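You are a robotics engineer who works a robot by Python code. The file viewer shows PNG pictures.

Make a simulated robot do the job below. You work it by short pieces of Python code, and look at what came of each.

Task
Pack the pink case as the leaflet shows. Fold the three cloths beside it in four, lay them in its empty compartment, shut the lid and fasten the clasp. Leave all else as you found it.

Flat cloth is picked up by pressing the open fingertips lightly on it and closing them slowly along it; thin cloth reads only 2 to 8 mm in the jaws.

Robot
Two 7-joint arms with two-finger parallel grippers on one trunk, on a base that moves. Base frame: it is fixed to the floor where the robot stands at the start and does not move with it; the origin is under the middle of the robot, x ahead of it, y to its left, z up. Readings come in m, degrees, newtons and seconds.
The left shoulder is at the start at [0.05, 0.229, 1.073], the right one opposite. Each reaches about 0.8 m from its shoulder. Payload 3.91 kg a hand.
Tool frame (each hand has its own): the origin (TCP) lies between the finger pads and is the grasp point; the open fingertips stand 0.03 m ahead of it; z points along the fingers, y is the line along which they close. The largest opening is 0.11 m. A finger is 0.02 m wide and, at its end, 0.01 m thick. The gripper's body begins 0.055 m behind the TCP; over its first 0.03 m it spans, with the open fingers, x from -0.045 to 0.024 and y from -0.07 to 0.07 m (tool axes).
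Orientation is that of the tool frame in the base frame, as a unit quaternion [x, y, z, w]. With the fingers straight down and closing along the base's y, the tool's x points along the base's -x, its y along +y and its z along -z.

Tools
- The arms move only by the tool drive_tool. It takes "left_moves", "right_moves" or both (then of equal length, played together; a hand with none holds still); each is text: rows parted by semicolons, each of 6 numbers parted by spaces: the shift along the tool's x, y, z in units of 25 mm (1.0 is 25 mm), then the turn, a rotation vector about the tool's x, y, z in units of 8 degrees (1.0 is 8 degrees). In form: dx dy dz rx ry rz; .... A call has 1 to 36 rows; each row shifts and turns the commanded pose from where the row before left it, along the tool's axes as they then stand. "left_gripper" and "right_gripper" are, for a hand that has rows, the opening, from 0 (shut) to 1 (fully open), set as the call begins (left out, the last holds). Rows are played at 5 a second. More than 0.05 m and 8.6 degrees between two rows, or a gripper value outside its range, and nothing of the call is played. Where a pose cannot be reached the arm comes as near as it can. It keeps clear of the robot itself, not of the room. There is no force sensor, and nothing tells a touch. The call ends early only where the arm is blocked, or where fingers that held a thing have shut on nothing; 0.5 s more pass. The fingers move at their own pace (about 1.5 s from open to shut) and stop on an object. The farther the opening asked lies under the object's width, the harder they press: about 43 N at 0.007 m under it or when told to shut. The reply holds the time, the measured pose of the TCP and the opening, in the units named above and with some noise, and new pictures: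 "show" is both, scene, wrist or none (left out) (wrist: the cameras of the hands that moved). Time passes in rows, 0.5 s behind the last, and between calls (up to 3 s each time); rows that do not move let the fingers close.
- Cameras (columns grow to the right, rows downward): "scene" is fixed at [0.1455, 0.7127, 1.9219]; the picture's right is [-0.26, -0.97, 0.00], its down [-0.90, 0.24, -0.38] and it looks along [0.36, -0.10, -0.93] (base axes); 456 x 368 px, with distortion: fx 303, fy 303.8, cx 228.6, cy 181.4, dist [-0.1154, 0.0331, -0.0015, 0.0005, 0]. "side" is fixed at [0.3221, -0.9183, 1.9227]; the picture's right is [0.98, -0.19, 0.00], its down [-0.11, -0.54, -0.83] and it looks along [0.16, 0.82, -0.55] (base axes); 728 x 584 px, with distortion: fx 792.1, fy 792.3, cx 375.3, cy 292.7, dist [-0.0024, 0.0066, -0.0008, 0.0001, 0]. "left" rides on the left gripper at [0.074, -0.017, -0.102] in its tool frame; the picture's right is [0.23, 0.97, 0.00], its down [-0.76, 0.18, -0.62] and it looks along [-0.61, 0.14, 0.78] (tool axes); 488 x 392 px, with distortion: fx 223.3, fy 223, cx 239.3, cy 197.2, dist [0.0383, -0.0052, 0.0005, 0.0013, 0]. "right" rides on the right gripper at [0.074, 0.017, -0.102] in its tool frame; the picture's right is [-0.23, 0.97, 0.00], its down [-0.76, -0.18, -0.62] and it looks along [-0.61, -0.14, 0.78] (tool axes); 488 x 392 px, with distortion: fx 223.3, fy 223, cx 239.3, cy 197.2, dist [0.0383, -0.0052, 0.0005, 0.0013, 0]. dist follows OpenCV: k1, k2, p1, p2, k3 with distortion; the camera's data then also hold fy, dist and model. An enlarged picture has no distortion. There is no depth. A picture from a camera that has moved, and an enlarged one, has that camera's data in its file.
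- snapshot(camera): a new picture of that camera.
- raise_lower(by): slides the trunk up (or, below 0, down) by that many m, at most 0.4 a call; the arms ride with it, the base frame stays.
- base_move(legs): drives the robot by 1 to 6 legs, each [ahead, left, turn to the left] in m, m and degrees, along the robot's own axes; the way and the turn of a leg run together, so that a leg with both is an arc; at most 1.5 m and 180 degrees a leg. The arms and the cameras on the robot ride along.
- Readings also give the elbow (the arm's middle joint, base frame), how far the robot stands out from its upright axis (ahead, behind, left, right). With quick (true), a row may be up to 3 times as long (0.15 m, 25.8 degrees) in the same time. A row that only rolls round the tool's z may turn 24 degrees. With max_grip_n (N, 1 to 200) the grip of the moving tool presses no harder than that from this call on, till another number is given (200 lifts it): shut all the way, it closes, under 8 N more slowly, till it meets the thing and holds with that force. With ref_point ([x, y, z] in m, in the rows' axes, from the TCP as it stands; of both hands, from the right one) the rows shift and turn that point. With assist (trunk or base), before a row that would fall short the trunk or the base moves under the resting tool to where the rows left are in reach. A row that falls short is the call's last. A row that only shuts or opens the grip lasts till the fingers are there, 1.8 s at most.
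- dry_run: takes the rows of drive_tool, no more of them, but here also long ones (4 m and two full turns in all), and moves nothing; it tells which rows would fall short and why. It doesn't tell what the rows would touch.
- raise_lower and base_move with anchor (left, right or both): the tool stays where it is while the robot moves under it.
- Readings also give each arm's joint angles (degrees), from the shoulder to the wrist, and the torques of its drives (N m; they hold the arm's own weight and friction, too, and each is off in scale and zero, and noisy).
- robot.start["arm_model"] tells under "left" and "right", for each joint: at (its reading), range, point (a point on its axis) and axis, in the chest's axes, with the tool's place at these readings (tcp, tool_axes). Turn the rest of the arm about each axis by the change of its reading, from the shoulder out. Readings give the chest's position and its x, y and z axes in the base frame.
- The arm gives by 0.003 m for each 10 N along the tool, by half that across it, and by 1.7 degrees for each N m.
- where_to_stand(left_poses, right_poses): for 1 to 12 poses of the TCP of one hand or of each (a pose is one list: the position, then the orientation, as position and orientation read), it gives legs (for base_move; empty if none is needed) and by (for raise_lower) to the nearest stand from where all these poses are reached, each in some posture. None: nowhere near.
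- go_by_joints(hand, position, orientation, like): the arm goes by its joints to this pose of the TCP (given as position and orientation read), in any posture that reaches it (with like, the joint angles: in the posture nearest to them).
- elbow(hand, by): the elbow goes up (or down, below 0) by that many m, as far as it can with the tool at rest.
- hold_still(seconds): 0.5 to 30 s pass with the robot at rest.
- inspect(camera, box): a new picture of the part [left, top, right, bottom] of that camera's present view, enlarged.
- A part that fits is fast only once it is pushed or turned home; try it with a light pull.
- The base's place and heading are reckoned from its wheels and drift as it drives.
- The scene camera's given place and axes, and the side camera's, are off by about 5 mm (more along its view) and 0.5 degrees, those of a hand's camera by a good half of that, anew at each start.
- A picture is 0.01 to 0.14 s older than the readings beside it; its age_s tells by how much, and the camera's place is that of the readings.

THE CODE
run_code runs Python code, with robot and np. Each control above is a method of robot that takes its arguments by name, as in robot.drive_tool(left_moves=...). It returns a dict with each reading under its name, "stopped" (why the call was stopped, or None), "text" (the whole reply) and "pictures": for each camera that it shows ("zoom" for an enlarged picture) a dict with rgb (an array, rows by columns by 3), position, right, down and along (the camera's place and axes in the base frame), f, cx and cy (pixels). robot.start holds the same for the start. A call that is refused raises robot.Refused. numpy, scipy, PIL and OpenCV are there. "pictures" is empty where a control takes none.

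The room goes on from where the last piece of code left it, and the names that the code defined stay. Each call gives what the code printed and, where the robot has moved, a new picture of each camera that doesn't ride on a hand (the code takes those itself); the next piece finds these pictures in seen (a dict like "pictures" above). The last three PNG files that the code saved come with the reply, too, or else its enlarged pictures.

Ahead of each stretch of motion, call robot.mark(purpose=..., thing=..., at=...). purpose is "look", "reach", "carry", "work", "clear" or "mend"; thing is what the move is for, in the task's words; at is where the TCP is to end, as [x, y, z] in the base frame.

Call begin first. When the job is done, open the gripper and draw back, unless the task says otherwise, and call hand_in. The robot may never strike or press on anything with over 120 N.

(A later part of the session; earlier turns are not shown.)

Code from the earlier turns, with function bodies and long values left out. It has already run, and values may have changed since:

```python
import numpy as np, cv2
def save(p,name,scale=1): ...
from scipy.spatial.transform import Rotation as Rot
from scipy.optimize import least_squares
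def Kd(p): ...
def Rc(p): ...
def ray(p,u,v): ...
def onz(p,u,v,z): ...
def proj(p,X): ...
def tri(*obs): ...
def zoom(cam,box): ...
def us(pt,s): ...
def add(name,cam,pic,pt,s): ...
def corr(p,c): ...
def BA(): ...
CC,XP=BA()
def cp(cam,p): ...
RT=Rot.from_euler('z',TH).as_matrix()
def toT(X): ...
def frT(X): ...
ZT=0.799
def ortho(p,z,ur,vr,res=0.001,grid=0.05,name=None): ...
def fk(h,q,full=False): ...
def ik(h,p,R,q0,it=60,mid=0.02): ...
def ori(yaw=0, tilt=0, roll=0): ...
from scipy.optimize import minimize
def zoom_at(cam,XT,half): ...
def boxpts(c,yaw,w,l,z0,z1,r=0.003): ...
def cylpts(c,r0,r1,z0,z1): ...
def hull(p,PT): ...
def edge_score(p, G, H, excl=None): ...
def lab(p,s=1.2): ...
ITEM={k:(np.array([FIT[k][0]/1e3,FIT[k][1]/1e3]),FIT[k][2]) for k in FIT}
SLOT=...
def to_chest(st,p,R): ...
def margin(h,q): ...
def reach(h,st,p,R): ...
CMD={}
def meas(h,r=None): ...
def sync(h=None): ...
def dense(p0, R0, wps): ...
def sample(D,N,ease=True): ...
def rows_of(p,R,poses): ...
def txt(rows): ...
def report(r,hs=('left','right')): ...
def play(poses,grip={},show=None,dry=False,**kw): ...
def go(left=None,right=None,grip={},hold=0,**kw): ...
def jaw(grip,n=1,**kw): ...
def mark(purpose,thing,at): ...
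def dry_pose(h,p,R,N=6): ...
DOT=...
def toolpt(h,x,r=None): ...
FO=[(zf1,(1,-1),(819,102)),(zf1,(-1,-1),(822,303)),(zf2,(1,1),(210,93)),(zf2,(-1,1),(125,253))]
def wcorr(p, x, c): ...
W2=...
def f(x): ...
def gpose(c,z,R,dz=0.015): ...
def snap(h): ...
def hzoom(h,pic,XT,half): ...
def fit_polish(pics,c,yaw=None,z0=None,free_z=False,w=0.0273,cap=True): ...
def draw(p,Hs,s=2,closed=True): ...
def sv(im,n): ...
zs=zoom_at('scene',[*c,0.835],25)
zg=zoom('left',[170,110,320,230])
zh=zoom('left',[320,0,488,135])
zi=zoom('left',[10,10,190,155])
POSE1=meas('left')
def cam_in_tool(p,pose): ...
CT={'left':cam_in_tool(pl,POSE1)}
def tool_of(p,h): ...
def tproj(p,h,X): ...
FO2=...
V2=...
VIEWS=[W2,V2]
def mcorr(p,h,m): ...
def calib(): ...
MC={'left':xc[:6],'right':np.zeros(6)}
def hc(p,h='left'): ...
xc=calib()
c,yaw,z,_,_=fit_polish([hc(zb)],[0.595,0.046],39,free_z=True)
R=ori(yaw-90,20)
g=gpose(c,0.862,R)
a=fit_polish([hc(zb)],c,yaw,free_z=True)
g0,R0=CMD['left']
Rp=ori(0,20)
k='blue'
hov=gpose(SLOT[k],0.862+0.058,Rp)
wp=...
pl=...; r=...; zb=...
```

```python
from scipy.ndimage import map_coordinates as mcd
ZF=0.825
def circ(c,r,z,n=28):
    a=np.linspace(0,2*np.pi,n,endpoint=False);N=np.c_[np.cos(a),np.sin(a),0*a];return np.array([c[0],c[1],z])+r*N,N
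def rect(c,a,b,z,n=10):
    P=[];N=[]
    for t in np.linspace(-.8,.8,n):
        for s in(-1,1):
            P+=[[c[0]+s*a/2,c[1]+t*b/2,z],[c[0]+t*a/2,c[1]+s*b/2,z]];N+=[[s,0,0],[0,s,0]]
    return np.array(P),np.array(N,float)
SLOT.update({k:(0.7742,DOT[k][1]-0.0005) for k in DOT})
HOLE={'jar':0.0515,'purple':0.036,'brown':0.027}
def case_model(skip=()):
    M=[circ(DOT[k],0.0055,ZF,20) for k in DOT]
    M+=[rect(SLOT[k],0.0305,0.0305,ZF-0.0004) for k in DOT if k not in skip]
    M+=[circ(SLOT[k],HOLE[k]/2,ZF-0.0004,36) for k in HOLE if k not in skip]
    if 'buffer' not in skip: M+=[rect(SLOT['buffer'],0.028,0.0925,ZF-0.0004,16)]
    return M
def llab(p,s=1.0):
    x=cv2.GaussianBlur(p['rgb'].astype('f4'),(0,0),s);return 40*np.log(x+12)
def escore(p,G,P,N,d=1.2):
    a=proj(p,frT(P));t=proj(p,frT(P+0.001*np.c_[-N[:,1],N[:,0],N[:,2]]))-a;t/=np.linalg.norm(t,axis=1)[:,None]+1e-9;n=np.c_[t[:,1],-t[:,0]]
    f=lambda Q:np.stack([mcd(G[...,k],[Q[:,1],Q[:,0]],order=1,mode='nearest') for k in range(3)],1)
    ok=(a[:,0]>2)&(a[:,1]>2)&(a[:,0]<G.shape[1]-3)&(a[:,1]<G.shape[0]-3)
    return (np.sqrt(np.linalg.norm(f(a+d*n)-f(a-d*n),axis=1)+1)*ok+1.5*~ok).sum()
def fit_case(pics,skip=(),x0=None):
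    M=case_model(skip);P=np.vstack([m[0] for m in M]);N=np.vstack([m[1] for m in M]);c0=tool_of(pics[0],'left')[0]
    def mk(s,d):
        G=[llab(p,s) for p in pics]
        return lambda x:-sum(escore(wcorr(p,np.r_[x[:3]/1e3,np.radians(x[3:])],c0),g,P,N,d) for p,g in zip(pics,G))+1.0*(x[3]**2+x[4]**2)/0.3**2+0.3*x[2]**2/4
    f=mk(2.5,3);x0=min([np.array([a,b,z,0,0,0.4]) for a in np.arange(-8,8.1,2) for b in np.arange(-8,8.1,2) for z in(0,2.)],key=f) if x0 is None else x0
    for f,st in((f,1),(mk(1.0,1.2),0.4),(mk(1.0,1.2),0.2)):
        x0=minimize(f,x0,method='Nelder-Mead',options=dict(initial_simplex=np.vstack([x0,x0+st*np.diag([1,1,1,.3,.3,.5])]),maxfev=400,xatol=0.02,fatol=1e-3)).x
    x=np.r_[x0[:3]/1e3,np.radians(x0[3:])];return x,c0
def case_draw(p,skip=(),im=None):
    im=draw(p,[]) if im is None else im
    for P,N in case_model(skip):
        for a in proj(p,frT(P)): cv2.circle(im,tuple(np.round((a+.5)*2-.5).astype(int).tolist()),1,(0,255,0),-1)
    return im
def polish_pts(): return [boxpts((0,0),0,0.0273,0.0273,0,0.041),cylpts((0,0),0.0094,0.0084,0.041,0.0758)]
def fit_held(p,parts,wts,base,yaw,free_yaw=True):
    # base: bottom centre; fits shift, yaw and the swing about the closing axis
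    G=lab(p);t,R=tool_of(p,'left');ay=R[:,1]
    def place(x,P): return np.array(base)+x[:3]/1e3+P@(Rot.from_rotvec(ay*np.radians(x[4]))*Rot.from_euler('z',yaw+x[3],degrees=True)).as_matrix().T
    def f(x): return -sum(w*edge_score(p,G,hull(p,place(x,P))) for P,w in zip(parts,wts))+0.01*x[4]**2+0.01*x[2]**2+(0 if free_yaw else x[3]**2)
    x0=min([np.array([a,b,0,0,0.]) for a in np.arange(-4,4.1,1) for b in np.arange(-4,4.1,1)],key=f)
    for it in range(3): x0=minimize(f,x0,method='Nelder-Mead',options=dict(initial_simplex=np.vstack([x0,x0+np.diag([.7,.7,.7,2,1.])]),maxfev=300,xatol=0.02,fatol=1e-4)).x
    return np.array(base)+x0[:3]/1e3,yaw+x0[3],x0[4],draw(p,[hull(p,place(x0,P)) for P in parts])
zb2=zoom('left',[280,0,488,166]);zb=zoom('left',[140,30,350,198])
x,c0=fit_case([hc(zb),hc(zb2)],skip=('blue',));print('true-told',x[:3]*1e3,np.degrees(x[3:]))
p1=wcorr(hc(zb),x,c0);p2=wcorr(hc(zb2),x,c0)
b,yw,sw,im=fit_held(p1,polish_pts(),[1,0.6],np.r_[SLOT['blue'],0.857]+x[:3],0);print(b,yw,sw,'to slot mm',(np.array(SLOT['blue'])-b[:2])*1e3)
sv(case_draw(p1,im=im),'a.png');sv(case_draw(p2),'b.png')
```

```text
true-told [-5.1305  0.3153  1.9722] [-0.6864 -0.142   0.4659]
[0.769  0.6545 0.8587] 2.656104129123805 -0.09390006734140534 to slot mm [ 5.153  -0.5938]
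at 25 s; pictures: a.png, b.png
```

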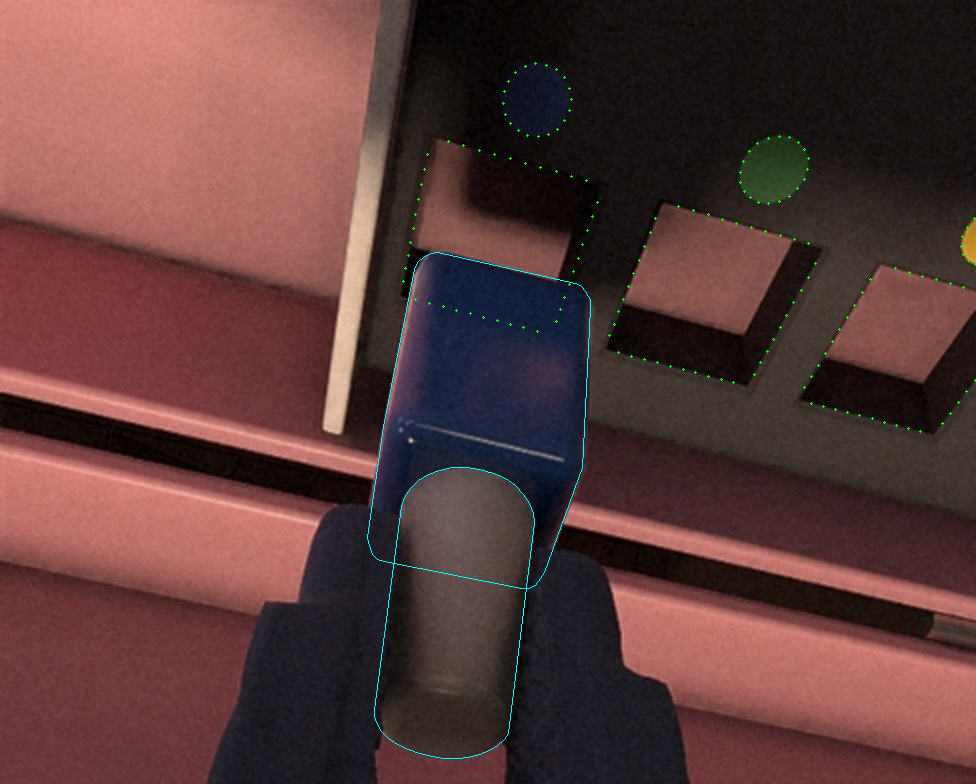

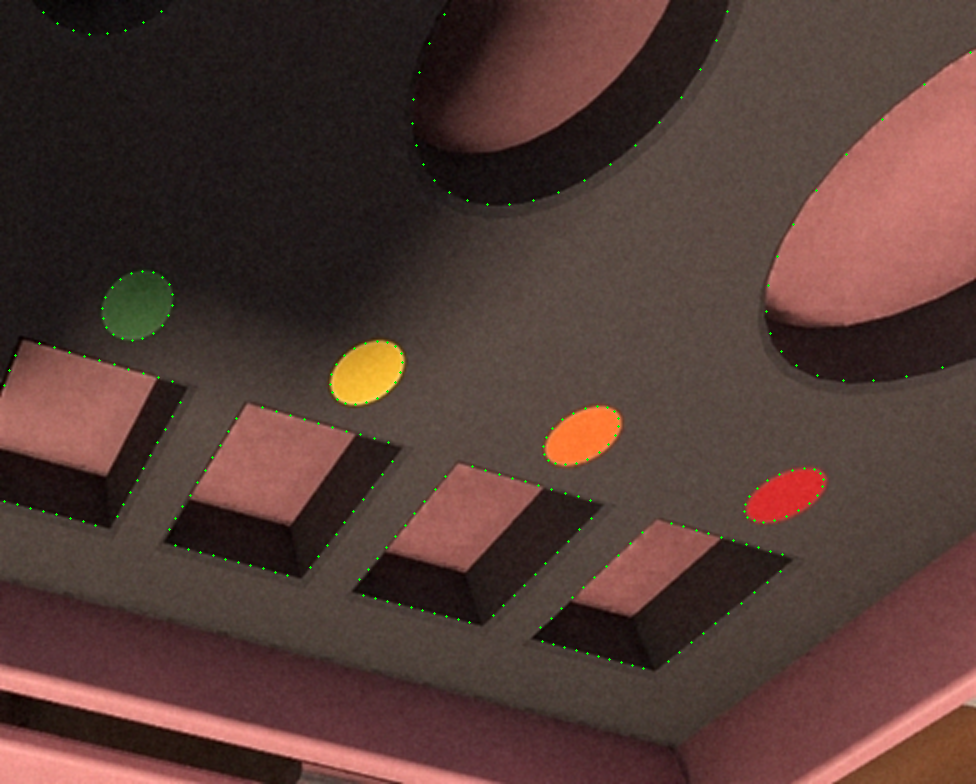

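```python
for k,uv in(('green',(109,473)),('yellow',(291,523)),('orange',(469,569)),('red',(629,615))):
    o,d=ray(p2,*us(uv,2));o=toT(o);d=toT(d);t=np.array(SLOT[k])+0.01525;s=(t-o[:2])@d[:2]/(d[:2]@d[:2]);print(o+s*d,t)
def shifted(h,b,target,dyaw=0):
    # new commanded pose that takes the held point b (true) to target, turned by dyaw about it; x is true-told
    p,R=CMD[h];pm=meas(h)[0];Q=Rot.from_euler('z',dyaw,degrees=True).as_matrix();bt=b-x[:3]-(pm-p)
    return bt+(np.array(target)-b)+Q@(p-bt),Q@R
pn,Rn=shifted('left',b,[*SLOT['blue'],0.829],-2.2)
r=go(left=[(pn+[0,0,0.012],Rn,0.06,0.006),(pn,Rn,0.05)])
def look_slot(k,parts,wts,zb_guess,skip,yaw=0,free_yaw=True,x0=None):
    pl=snap('left');u,v=proj(pl,frT([*SLOT[k],zb_guess+0.02]))[0]
    za=zoom('left',[140,20,360,196]);zs=[hc(za)]
    uu=proj(pl,frT([DOT['blue'],DOT['red']]))[:,0]
    if uu.max()>330: zs.append(hc(zoom('left',[280,0,488,166])))
    if uu.min()<160: zs.append(hc(zoom('left',[0,0,208,166])))
    x,c0=fit_case(zs,skip=skip,x0=x0);zs=[wcorr(z,x,c0) for z in zs]
    b,yw,sw,im=fit_held(zs[0],parts,wts,np.r_[SLOT[k],zb_guess],yaw,free_yaw)
    print('true-told',(x[:3]*1e3).round(1),np.degrees(x[3:]).round(2),'bottom',b,'yaw',round(yw,1),'swing',round(sw,1),'to slot mm',((np.array(SLOT[k])-b[:2])*1e3).round(1))
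    sv(case_draw(zs[0],skip,im=im),'a.png')
    if len(zs)>1: sv(case_draw(zs[1],skip),'b.png')
    return x,b,yw,sw
x,b,yw,sw=look_slot('blue',polish_pts(),[1,0.6],0.829,('blue',))
```

```text
[0.7892 0.711  0.8074] [0.7894 0.7105]
[0.7893 0.7519 0.8075] [0.7894 0.7518]
[0.7888 0.7936 0.8077] [0.7894 0.7931]
[0.7897 0.8343 0.8072] [0.7894 0.8345]
left p [0.7744 0.6533 0.9039] err mm [ 0.3 -0.3 -0.5] deg [-0.  -0.1 -0. ] w 0.0173 q [ 72. 107. -94. 104.  84. -48.  17.] elb [0.44 0.71 1.2 ]
t 26.1 stopped None chest z 1.175
true-told [-4.6  0.3  2.2] [-0.63 -0.11  0.53] bottom [0.7749 0.6529 0.8288] yaw -0.8 swing -0.1 to slot mm [-0.7  1. ]
at 26 s; pictures: scene, side, a.png, b.png
```

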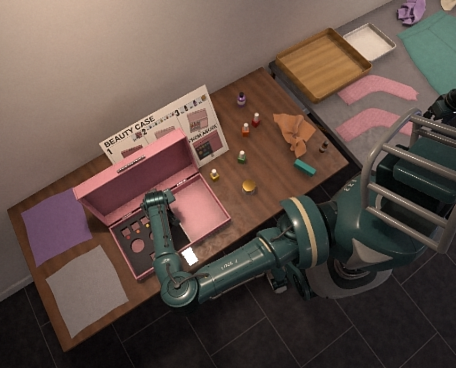

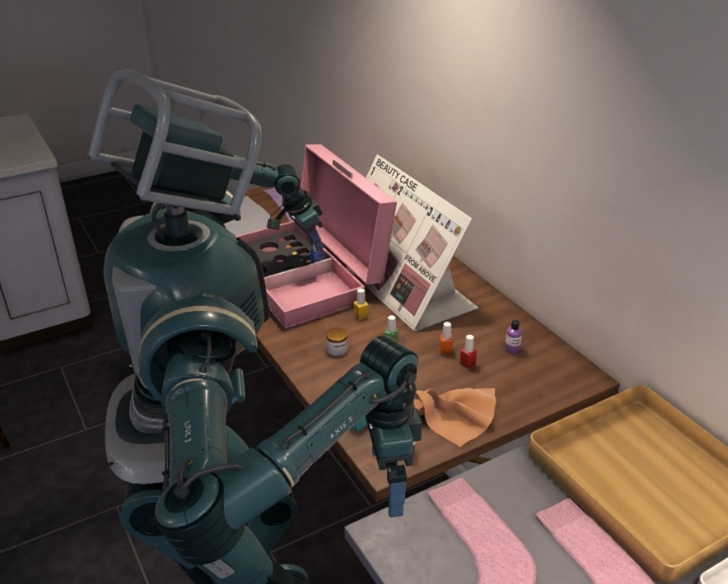

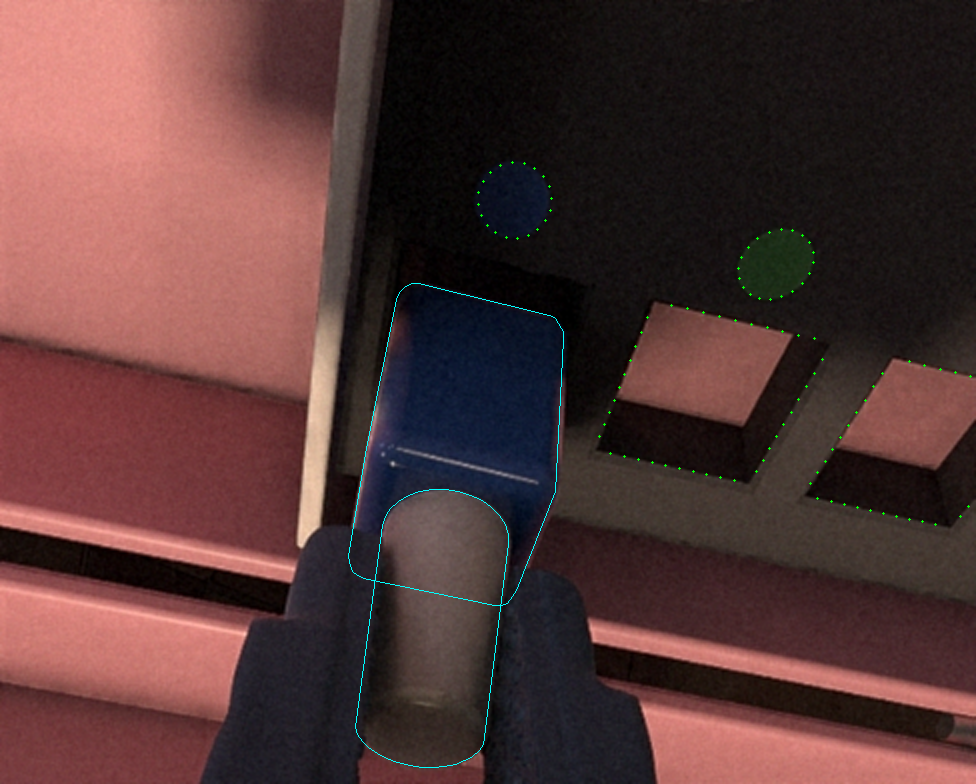

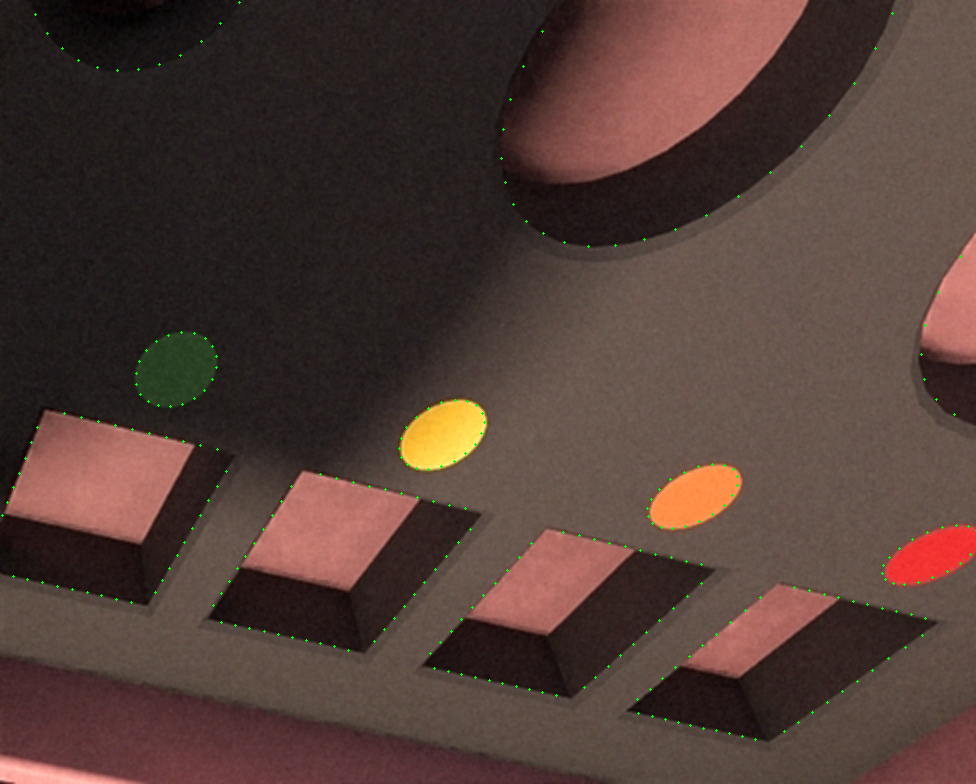

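```python
ZB=0.8074
pn,Rn=shifted('left',b,[SLOT['blue'][0]+0.0002,SLOT['blue'][1]-0.0002,ZB],0.3)
r=go(left=[([pn[0],pn[1],CMD['left'][0][2]-0.002],Rn,0.03),(pn,Rn,0.04)])
x,b,yw,sw=look_slot('blue',polish_pts(),[1,0.6],ZB,('blue',))
```

```text
left p [0.7742 0.6545 0.8842] err mm [0.7 0.2 1.2] deg [ 0.1 -0.2  0.2] w 0.0173 q [ 71. 106. -97. 103.  83. -45.  18.] elb [0.44 0.71 1.19]
t 27.1 stopped None chest z 1.1724
true-told [-4.4  0.2  2.5] [-0.73 -0.04  0.5 ] bottom [0.7748 0.6545 0.8089] yaw 2.3 swing 0.4 to slot mm [-0.6 -0.6]
at 27 s; pictures: scene, side, a.png, b.png
```

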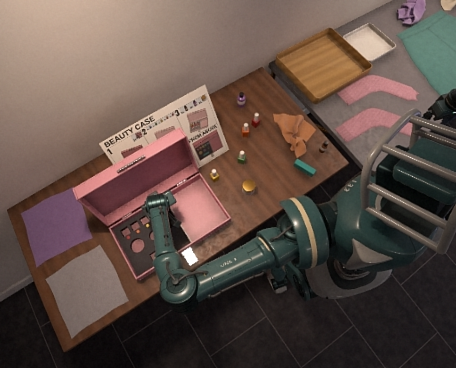

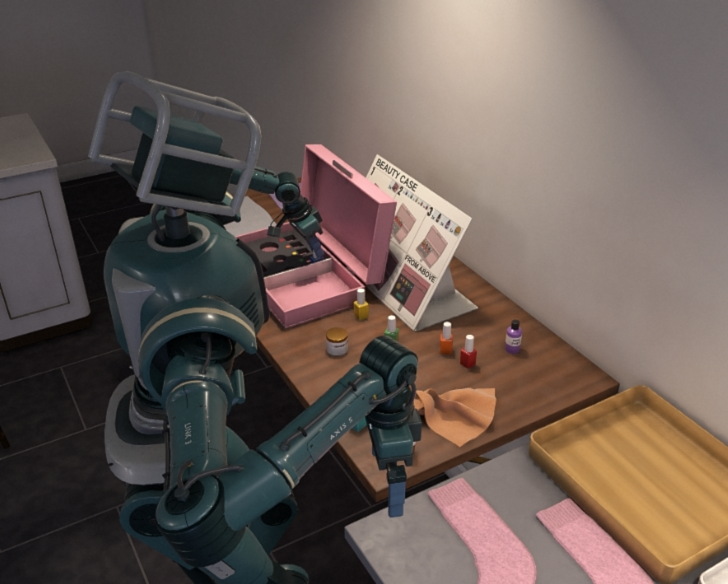

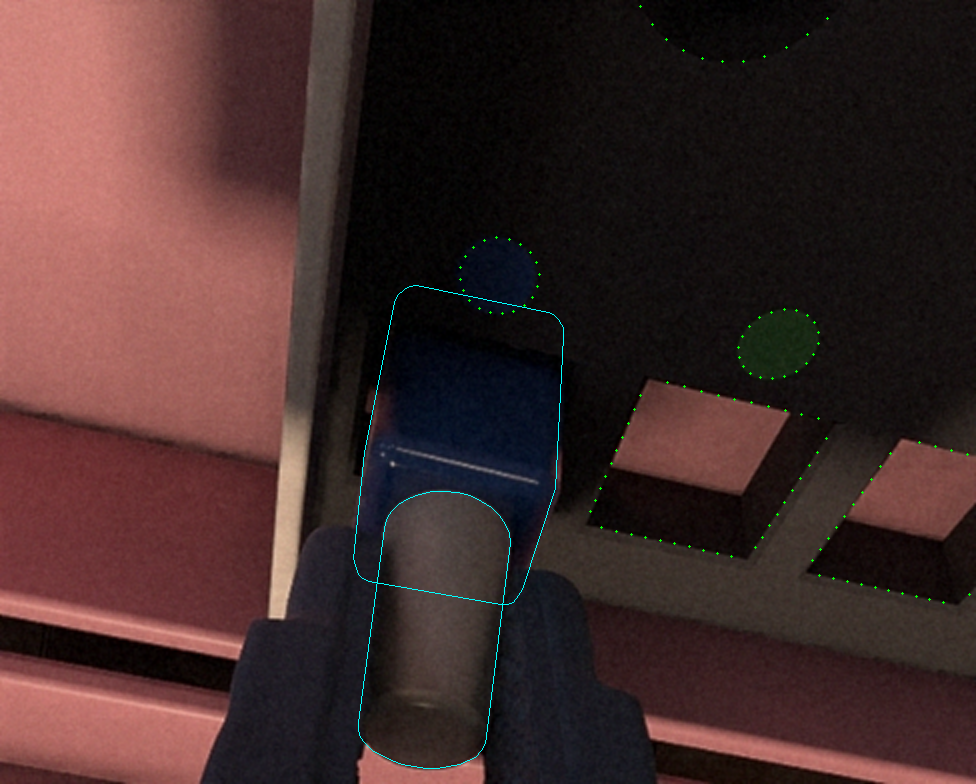

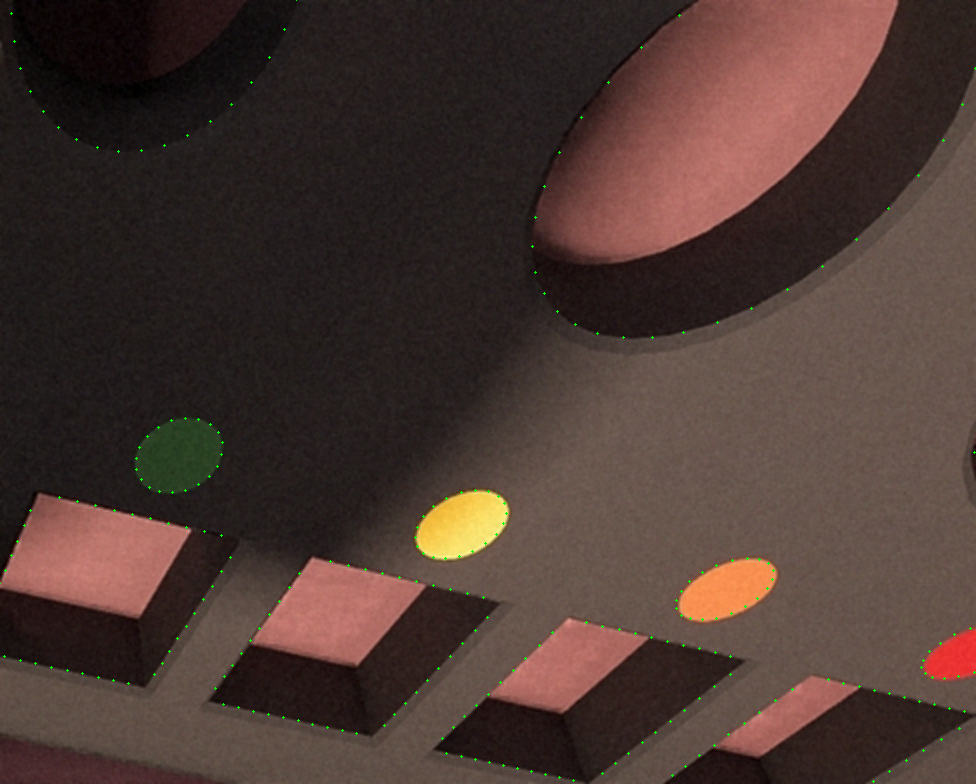

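```python
def release(thing,w,up=0.045,wait=2,h='left'):
    p,R=CMD[h];t=p-up*R[:,2]*0.5+[0,0,up*0.5];mark('clear',thing,t)
    D=dense(p,R,[(t,R,0.12)]);return play({h:[CMD[h]]*wait+sample(D,max(2,int(np.ceil(D[3][-1]/0.2))))},{h:w})
def pre_polish(k,head,via,tilt=20):
    c,yaw=ITEM[k];R=ori(head,tilt);g=gpose(c,0.862,R);pre=g-0.045*R[:,2]
    mark('reach',k+' nail polish',g)
    wp=via+[(pre-0.03*R[:,2],R,0.22,0.03),(pre,R,0.1)]
    r=go(left=wp,dry=True)
    if 'every row' not in r['text']: return
    go(left=wp,grip={'left':0.042})
    pl=snap('left');save(pl,'b.png',2);zb=hzoom('left',pl,[*c,0.84],75)
    a=fit_polish([hc(zb)],c,yaw,free_z=True);print('seen',a[:4],'diff mm',(a[0]-c)*1e3);sv(a[4][0],'a.png');return a
import inspect as _i
def fit_polish(pics,c,yaw=None,z0=None,free_z=False,w=0.0273,rng=6):
    z0=ZT if z0 is None else z0;G=[lab(p) for p in pics];PP=polish_pts()
    def pl_(x,P): return P@Rot.from_euler('z',x[2],degrees=True).as_matrix().T+[x[0]/1e3,x[1]/1e3,x[3]/1e3 if free_z else z0]
    def sc(x): return -sum(wt*edge_score(p,g,hull(p,pl_(x,P))) for p,g in zip(pics,G) for P,wt in zip(PP,(1,.6)))
    cand=[[c[0]*1e3+a,c[1]*1e3+b,y,z0*1e3] for a in np.arange(-rng,rng+.1,1) for b in np.arange(-rng,rng+.1,1) for y in([yaw] if yaw is not None else range(-45,45,10))]
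    x0=np.array(min(cand,key=lambda x:sc(np.array(x))));n=4 if free_z else 3;x0=x0[:n]
    for it in range(3):
        s=minimize(sc,x0,method='Nelder-Mead',options=dict(initial_simplex=np.vstack([x0,x0+np.diag([.7,.7,3,1.][:n])]),maxfev=300,xatol=0.03,fatol=1e-4));x0=s.x
    x=s.x;return x[:2]/1e3,x[2],x[3]/1e3 if free_z else z0,-s.fun,[draw(p,[hull(p,pl_(x,P)) for P in PP]) for p in pics]
release('blue nail polish',0.028)
a=pre_polish('green',ITEM['green'][1]-90,[([0.735,0.55,0.965],ori(-15,20),0.22,0.06)])
```

```text
left p [0.7663 0.6545 0.9265] err mm [ 0.5 -0.1 -0.2] deg [-0.2  0.1  0.2] w 0.0283 q [ 72. 110. -91. 106.  86. -52.  16.] elb [0.42 0.71 1.2 ]
t 28.6 stopped None chest z 1.1723
11 every row is in reach
left p [0.7693 0.3008 0.9189] err mm [ 0.2 -0.6  0.5] deg [-0.1  0.  -0.1] w 0.0423 q [ 72.  68. -85. 120.  70. -65.  25.] elb [0.62 0.63 1.13]
t 31.2 stopped None chest z 1.1727
seen (array([0.7832, 0.2841]), np.float64(40.42135498881635), np.float64(0.79885420634389), np.float64(5.677156448364258)) diff mm [ 0.6606 -1.815 ]
at 31 s; pictures: scene, side, b.png, a.png
```

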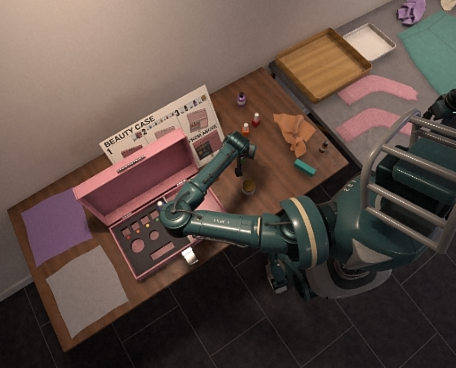

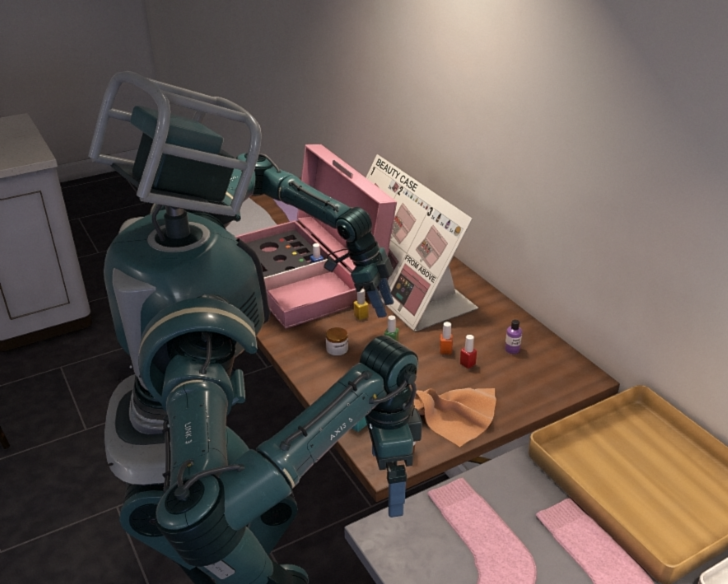

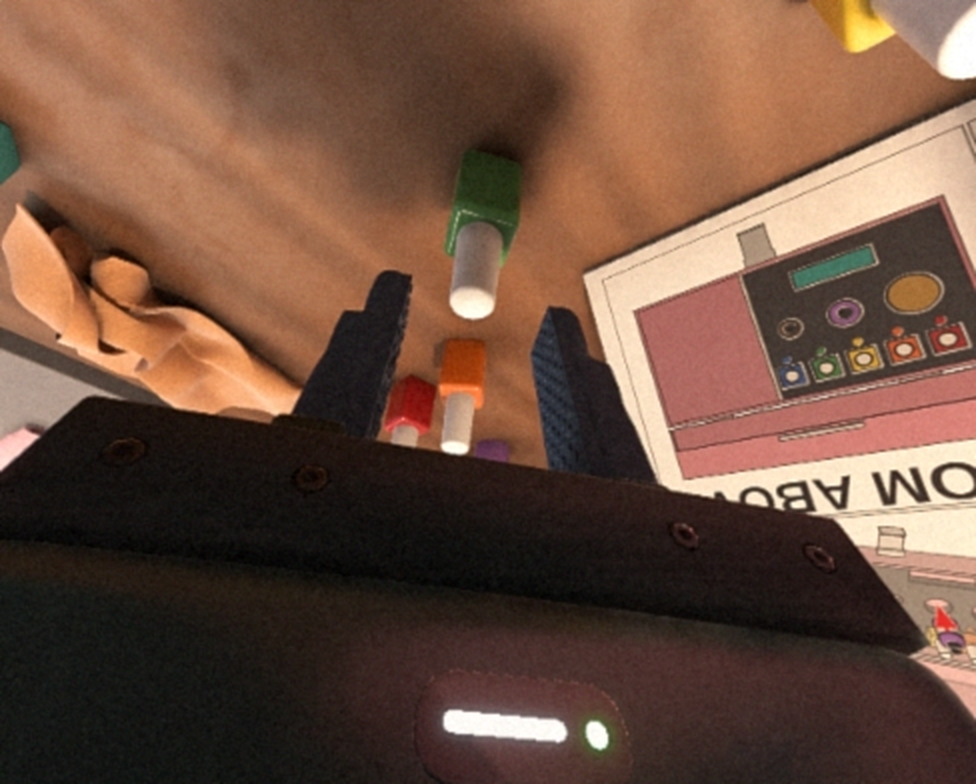

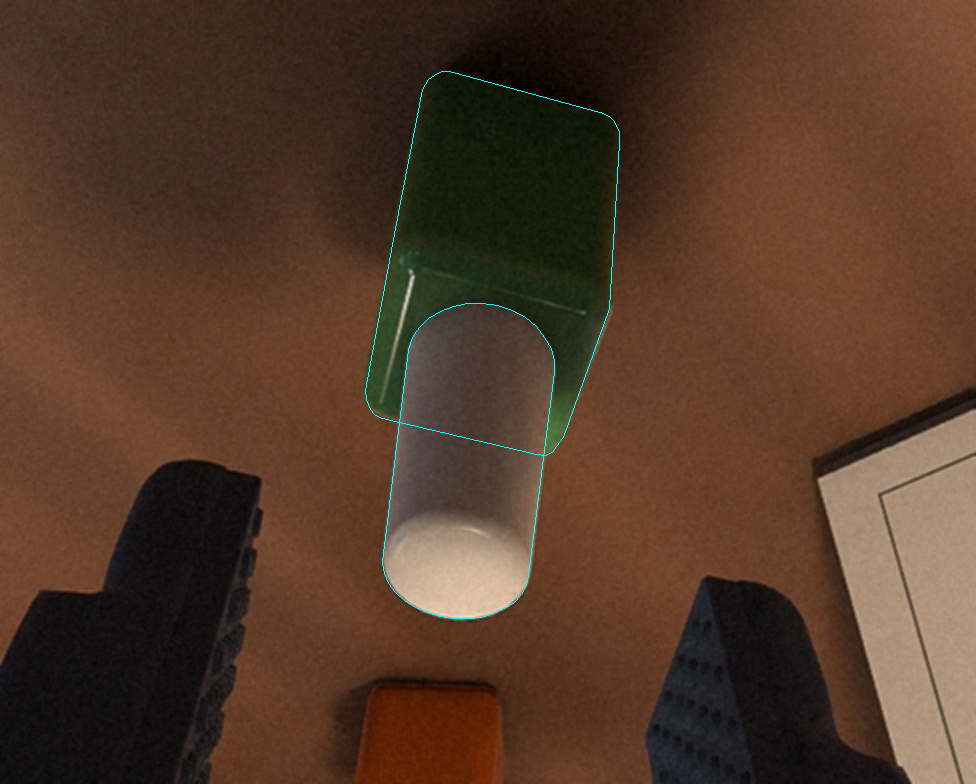

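```python
OFF=np.array([-0.0046,0.0003,0.0023])
def take_polish(k,a,head,via,tilt=20):
    c,yaw,z=a[:3];yaw=0.5*(yaw+ITEM[k][1]-0.3);head=yaw+90*np.round((head-yaw)/90);R=ori(head,tilt);g=gpose(c,0.862,R)
    mark('reach',k+' nail polish',g)
    go(left=[(g-0.025*R[:,2],R,0.08,0.01),(g,R,0.06)])
    r=jaw({'left':0},max_grip_n=18)
    if not 0.015<r['left_grip_width']<0.02: print('bad grip');return False
    Rp=ori(-0.5,tilt);end=gpose(SLOT[k],0.862+ZB-ZT,Rp)-OFF;hov=end+[0,0,0.034]
    mark('carry',k+' nail polish',end)
    wp=[(g+[0,0,0.085],R,0.13,0.035)]+via+[(hov+[-0.03,-0.012,0.06],Rp,0.22,0.035),(hov+[0,0,0.02],Rp,0.12,0.012),(hov,Rp,0.08)]
    r=go(left=wp,dry=True)
    if 'every row' not in r['text']: return False
    go(left=wp);return True
def put(k,b,dyaw,zb=None):
    pn,Rn=shifted('left',b,[*SLOT[k],(ZB if zb is None else zb)-0.0008],dyaw)
    return go(left=[([pn[0],pn[1],pn[2]+(ZF-ZB)+0.006],Rn,0.04),(pn,Rn,0.04)])
if take_polish('green',a,-49,[([0.71,0.45,0.975],ori(-25,20),0.22,0.08)]):
    x,b,yw,sw=look_slot('green',polish_pts(),[1,0.6],0.841,('blue','green'))
```

```text
left p [0.7802 0.2875 0.877 ] err mm [ 0.3 -0.5  0.9] deg [-0.   0.1  0.2] w 0.0423 q [ 68.  64. -87. 115.  66. -61.  25.] elb [0.63 0.61 1.12]
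t 32.5 stopped None chest z 1.1727
left p [0.7802 0.2875 0.8771] err mm [ 0.3 -0.5  1. ] deg [-0.1  0.1 -0.2] w 0.0173 q [ 68.  64. -87. 115.  66. -61.  25.] elb [0.63 0.61 1.12]
t 34.3 stopped None chest z 1.1726
17 every row is in reach
left p [0.7744 0.6954 0.9164] err mm [0.7 0.4 0.2] deg [-0.2 -0.  -0.2] w 0.0173 q [ 76. 109. -95.  98.  90. -51.   8.] elb [0.42 0.71 1.19]
t 38.2 stopped None chest z 1.1722
true-told [-5.  -0.2  1.1] [-0.53 -0.39  0.52] bottom [0.7739 0.6944 0.8396] yaw -3.5 swing -0.7 to slot mm [0.3 0.8]
at 38 s; pictures: scene, side, a.png, b.png
```

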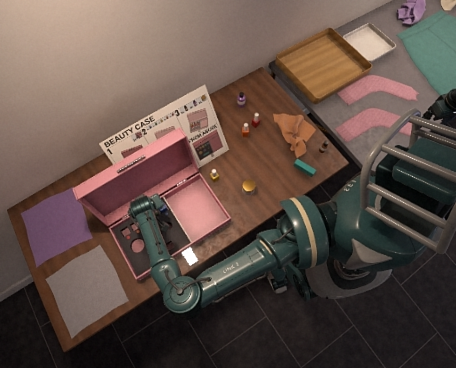

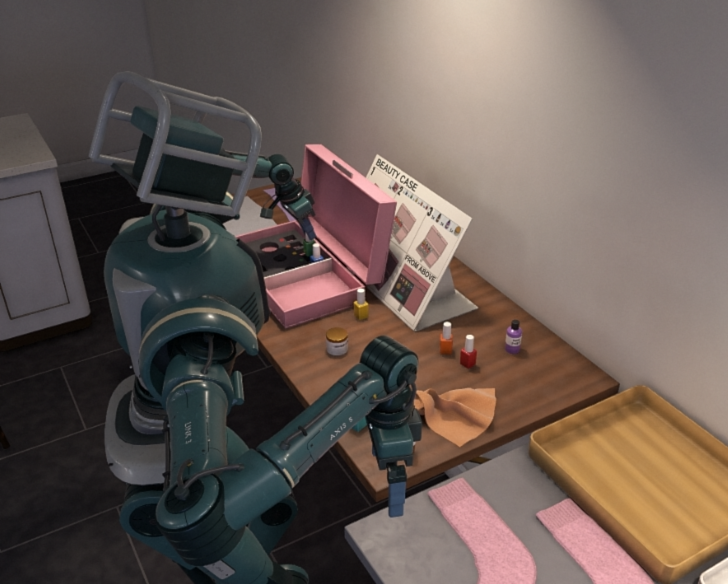

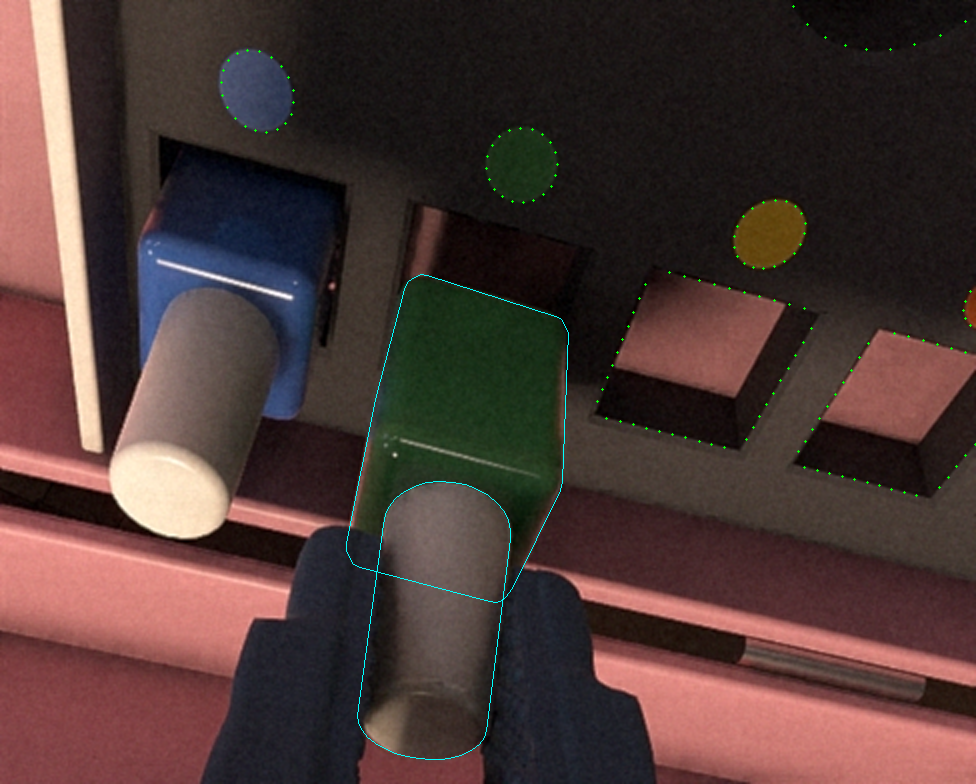

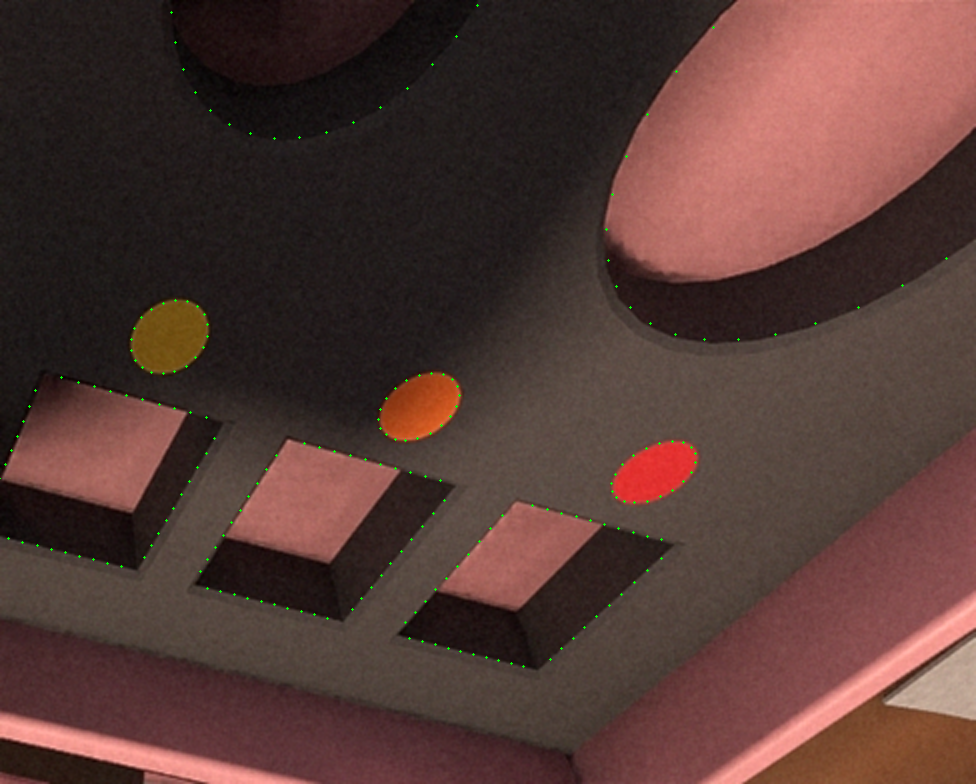

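```python
def check_in(k,parts,wts,x_prev):
    pl=snap('left');za=hc(zoom('left',[140,20,360,196]));za=wcorr(za,x_prev,tool_of(za,'left')[0])
    b,yw,sw,im=fit_held(za,parts,wts,np.r_[SLOT[k],ZB],0);print('in?',b,round(yw,1),round(sw,1),((np.array(SLOT[k])-b[:2])*1e3).round(1));sv(im,'c.png')
    e=meas('left')[0]-CMD['left'][0];return abs(b[2]-ZB)<0.0035 and abs(sw)<3 and e[2]<0.003
put('green',b,2.8)
if check_in('green',polish_pts(),[1,0.6],x):
    release('green nail polish',0.028)
    a=pre_polish('yellow',ITEM['yellow'][1],[([0.745,0.60,0.96],ori(0,20),0.2,0.05)])
```

```text
left p [0.7745 0.6951 0.8858] err mm [ 0.6 -0.4  2.6] deg [-0.1 -0.1  0.1] w 0.0173 q [ 73. 107. -99.  96.  88. -45.  13.] elb [0.44 0.71 1.19]
t 39.6 stopped None chest z 1.1723
in? [0.7753 0.6949 0.808 ] -0.0 -0.6 [-1.1  0.3]
left p [0.767  0.6948 0.9271] err mm [ 0.8 -0.4  0.3] deg [-0.1 -0.1  0.1] w 0.0283 q [ 74. 111. -92. 100.  88. -52.  12.] elb [0.42 0.71 1.2 ]
t 41.1 stopped None chest z 1.1722
10 every row is in reach
left p [0.7571 0.4194 0.9183] err mm [ 0.7 -0.1 -0.1] deg [-0.   0.1 -0.1] w 0.0421 q [ 69.  84. -84. 129.  60. -71.  69.] elb [0.55 0.68 1.16]
t 43.4 stopped None chest z 1.1727
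seen (array([0.7791, 0.4172]), np.float64(0.013232129592119729), np.float64(0.7993701255623867), np.float64(7.124313831329346)) diff mm [ 2.2022 -2.0694]
at 43 s; pictures: scene, side, c.png, b.png, a.png
```

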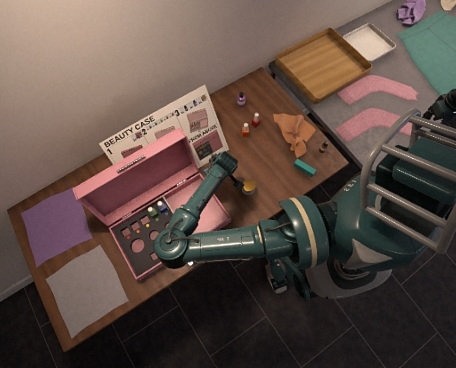

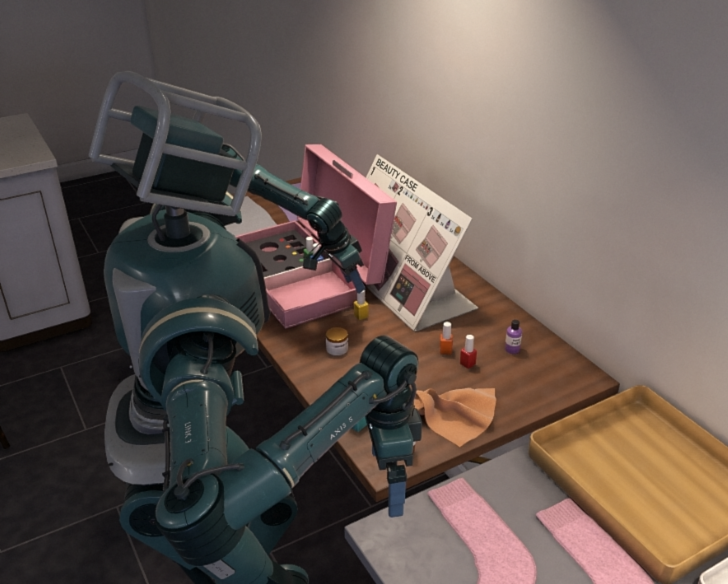

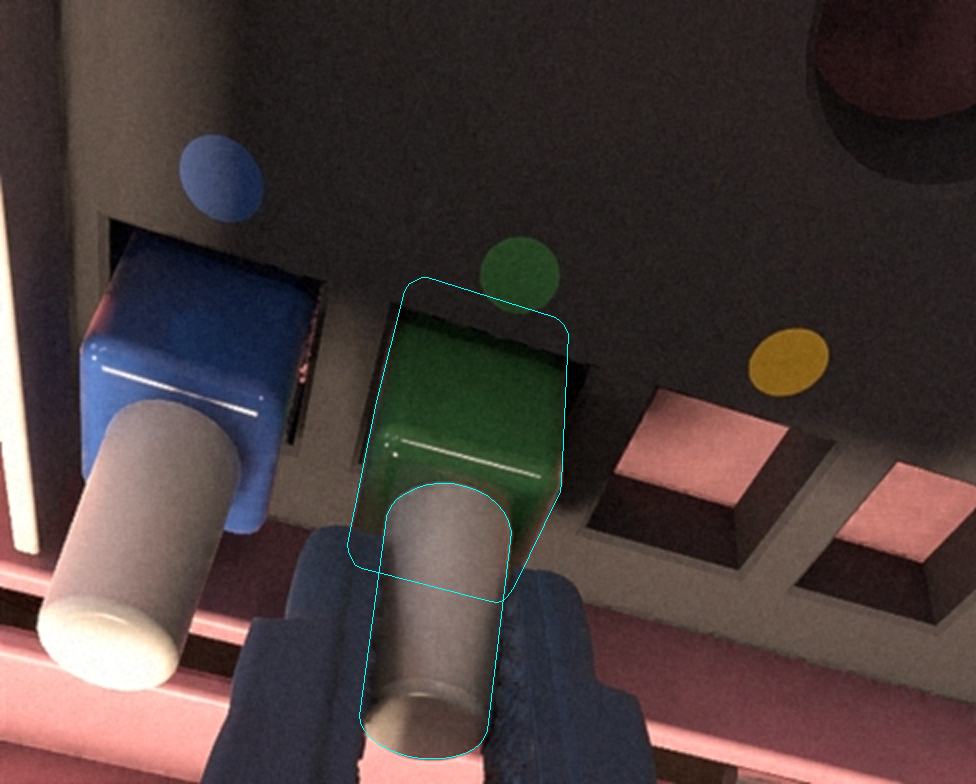

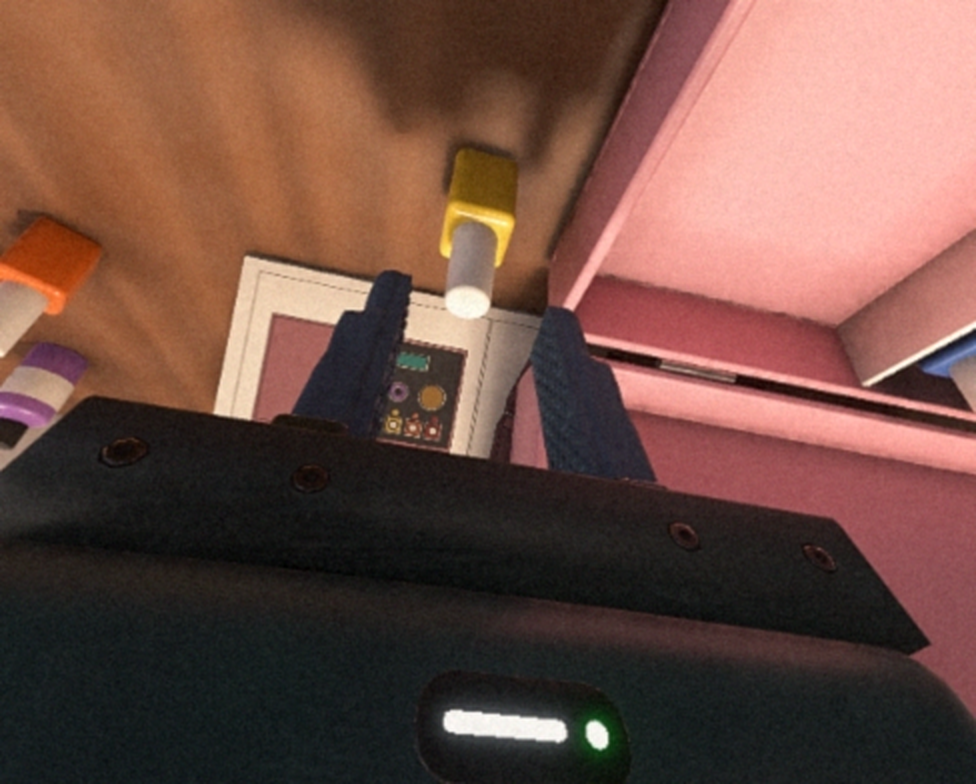

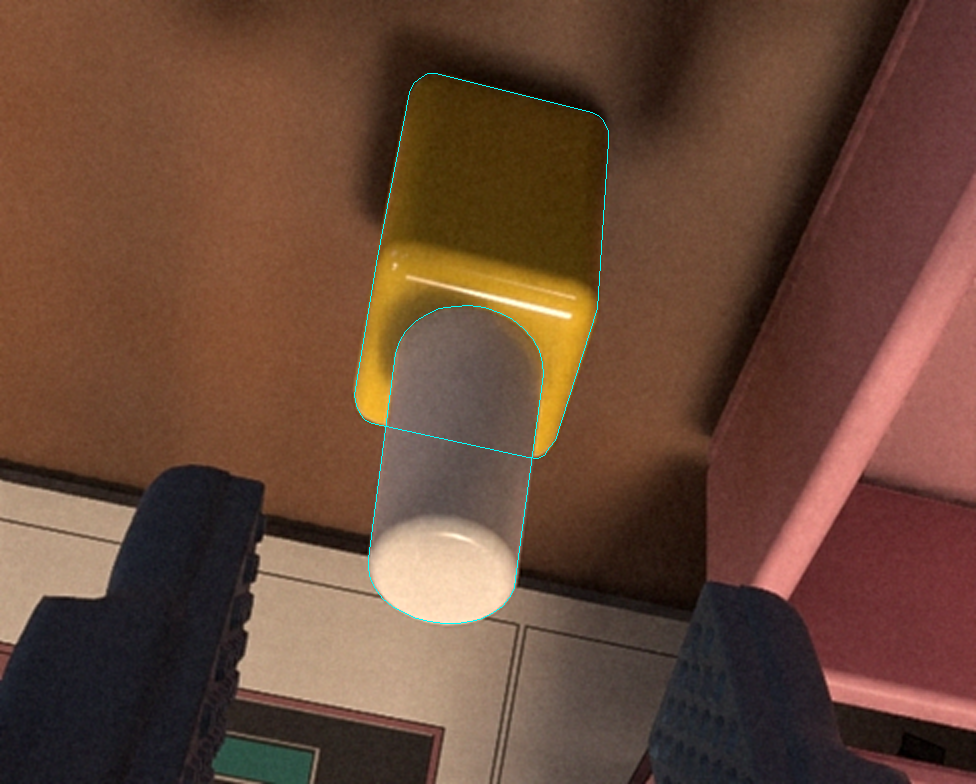

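```python
def put(k,b,dyaw,zb=None):
    pn,Rn=shifted('left',b,[SLOT[k][0]-0.0003,SLOT[k][1],(ZB if zb is None else zb)+0.0002],dyaw)
    return go(left=[([pn[0],pn[1],pn[2]+(ZF-ZB)+0.006],Rn,0.04),(pn,Rn,0.04)])
if take_polish('yellow',a,0,[([0.735,0.58,0.98],ori(0,20),0.22,0.06)]):
    x,b,yw,sw=look_slot('yellow',polish_pts(),[1,0.6],0.841,('blue','green','yellow'))
```

```text
left p [0.7746 0.4166 0.8769] err mm [ 0.7 -0.6  0.8] deg [-0.1 -0.   0.1] w 0.0421 q [ 64.  80. -86. 122.  55. -66.  70.] elb [0.57 0.67 1.14]
t 44.7 stopped None chest z 1.1727
left p [0.7746 0.4166 0.8768] err mm [ 0.7 -0.6  0.7] deg [-0.1 -0.   0.1] w 0.0173 q [ 64.  80. -86. 122.  55. -66.  70.] elb [0.57 0.67 1.14]
t 46.5 stopped None chest z 1.1727
15 every row is in reach
left p [0.7745 0.7361 0.916 ] err mm [ 0.8 -0.1 -0.2] deg [-0.  -0.1  0.2] w 0.0173 q [ 78. 109. -97.  90.  95. -51.  -2.] elb [0.42 0.71 1.19]
t 50.0 stopped None chest z 1.1721
true-told [-4.6 -1.5  0.6] [-0.13 -0.32  0.74] bottom [0.774  0.7349 0.8387] yaw -1.4 swing -0.0 to slot mm [0.2 1.6]
at 50 s; pictures: scene, side, a.png, b.png
```

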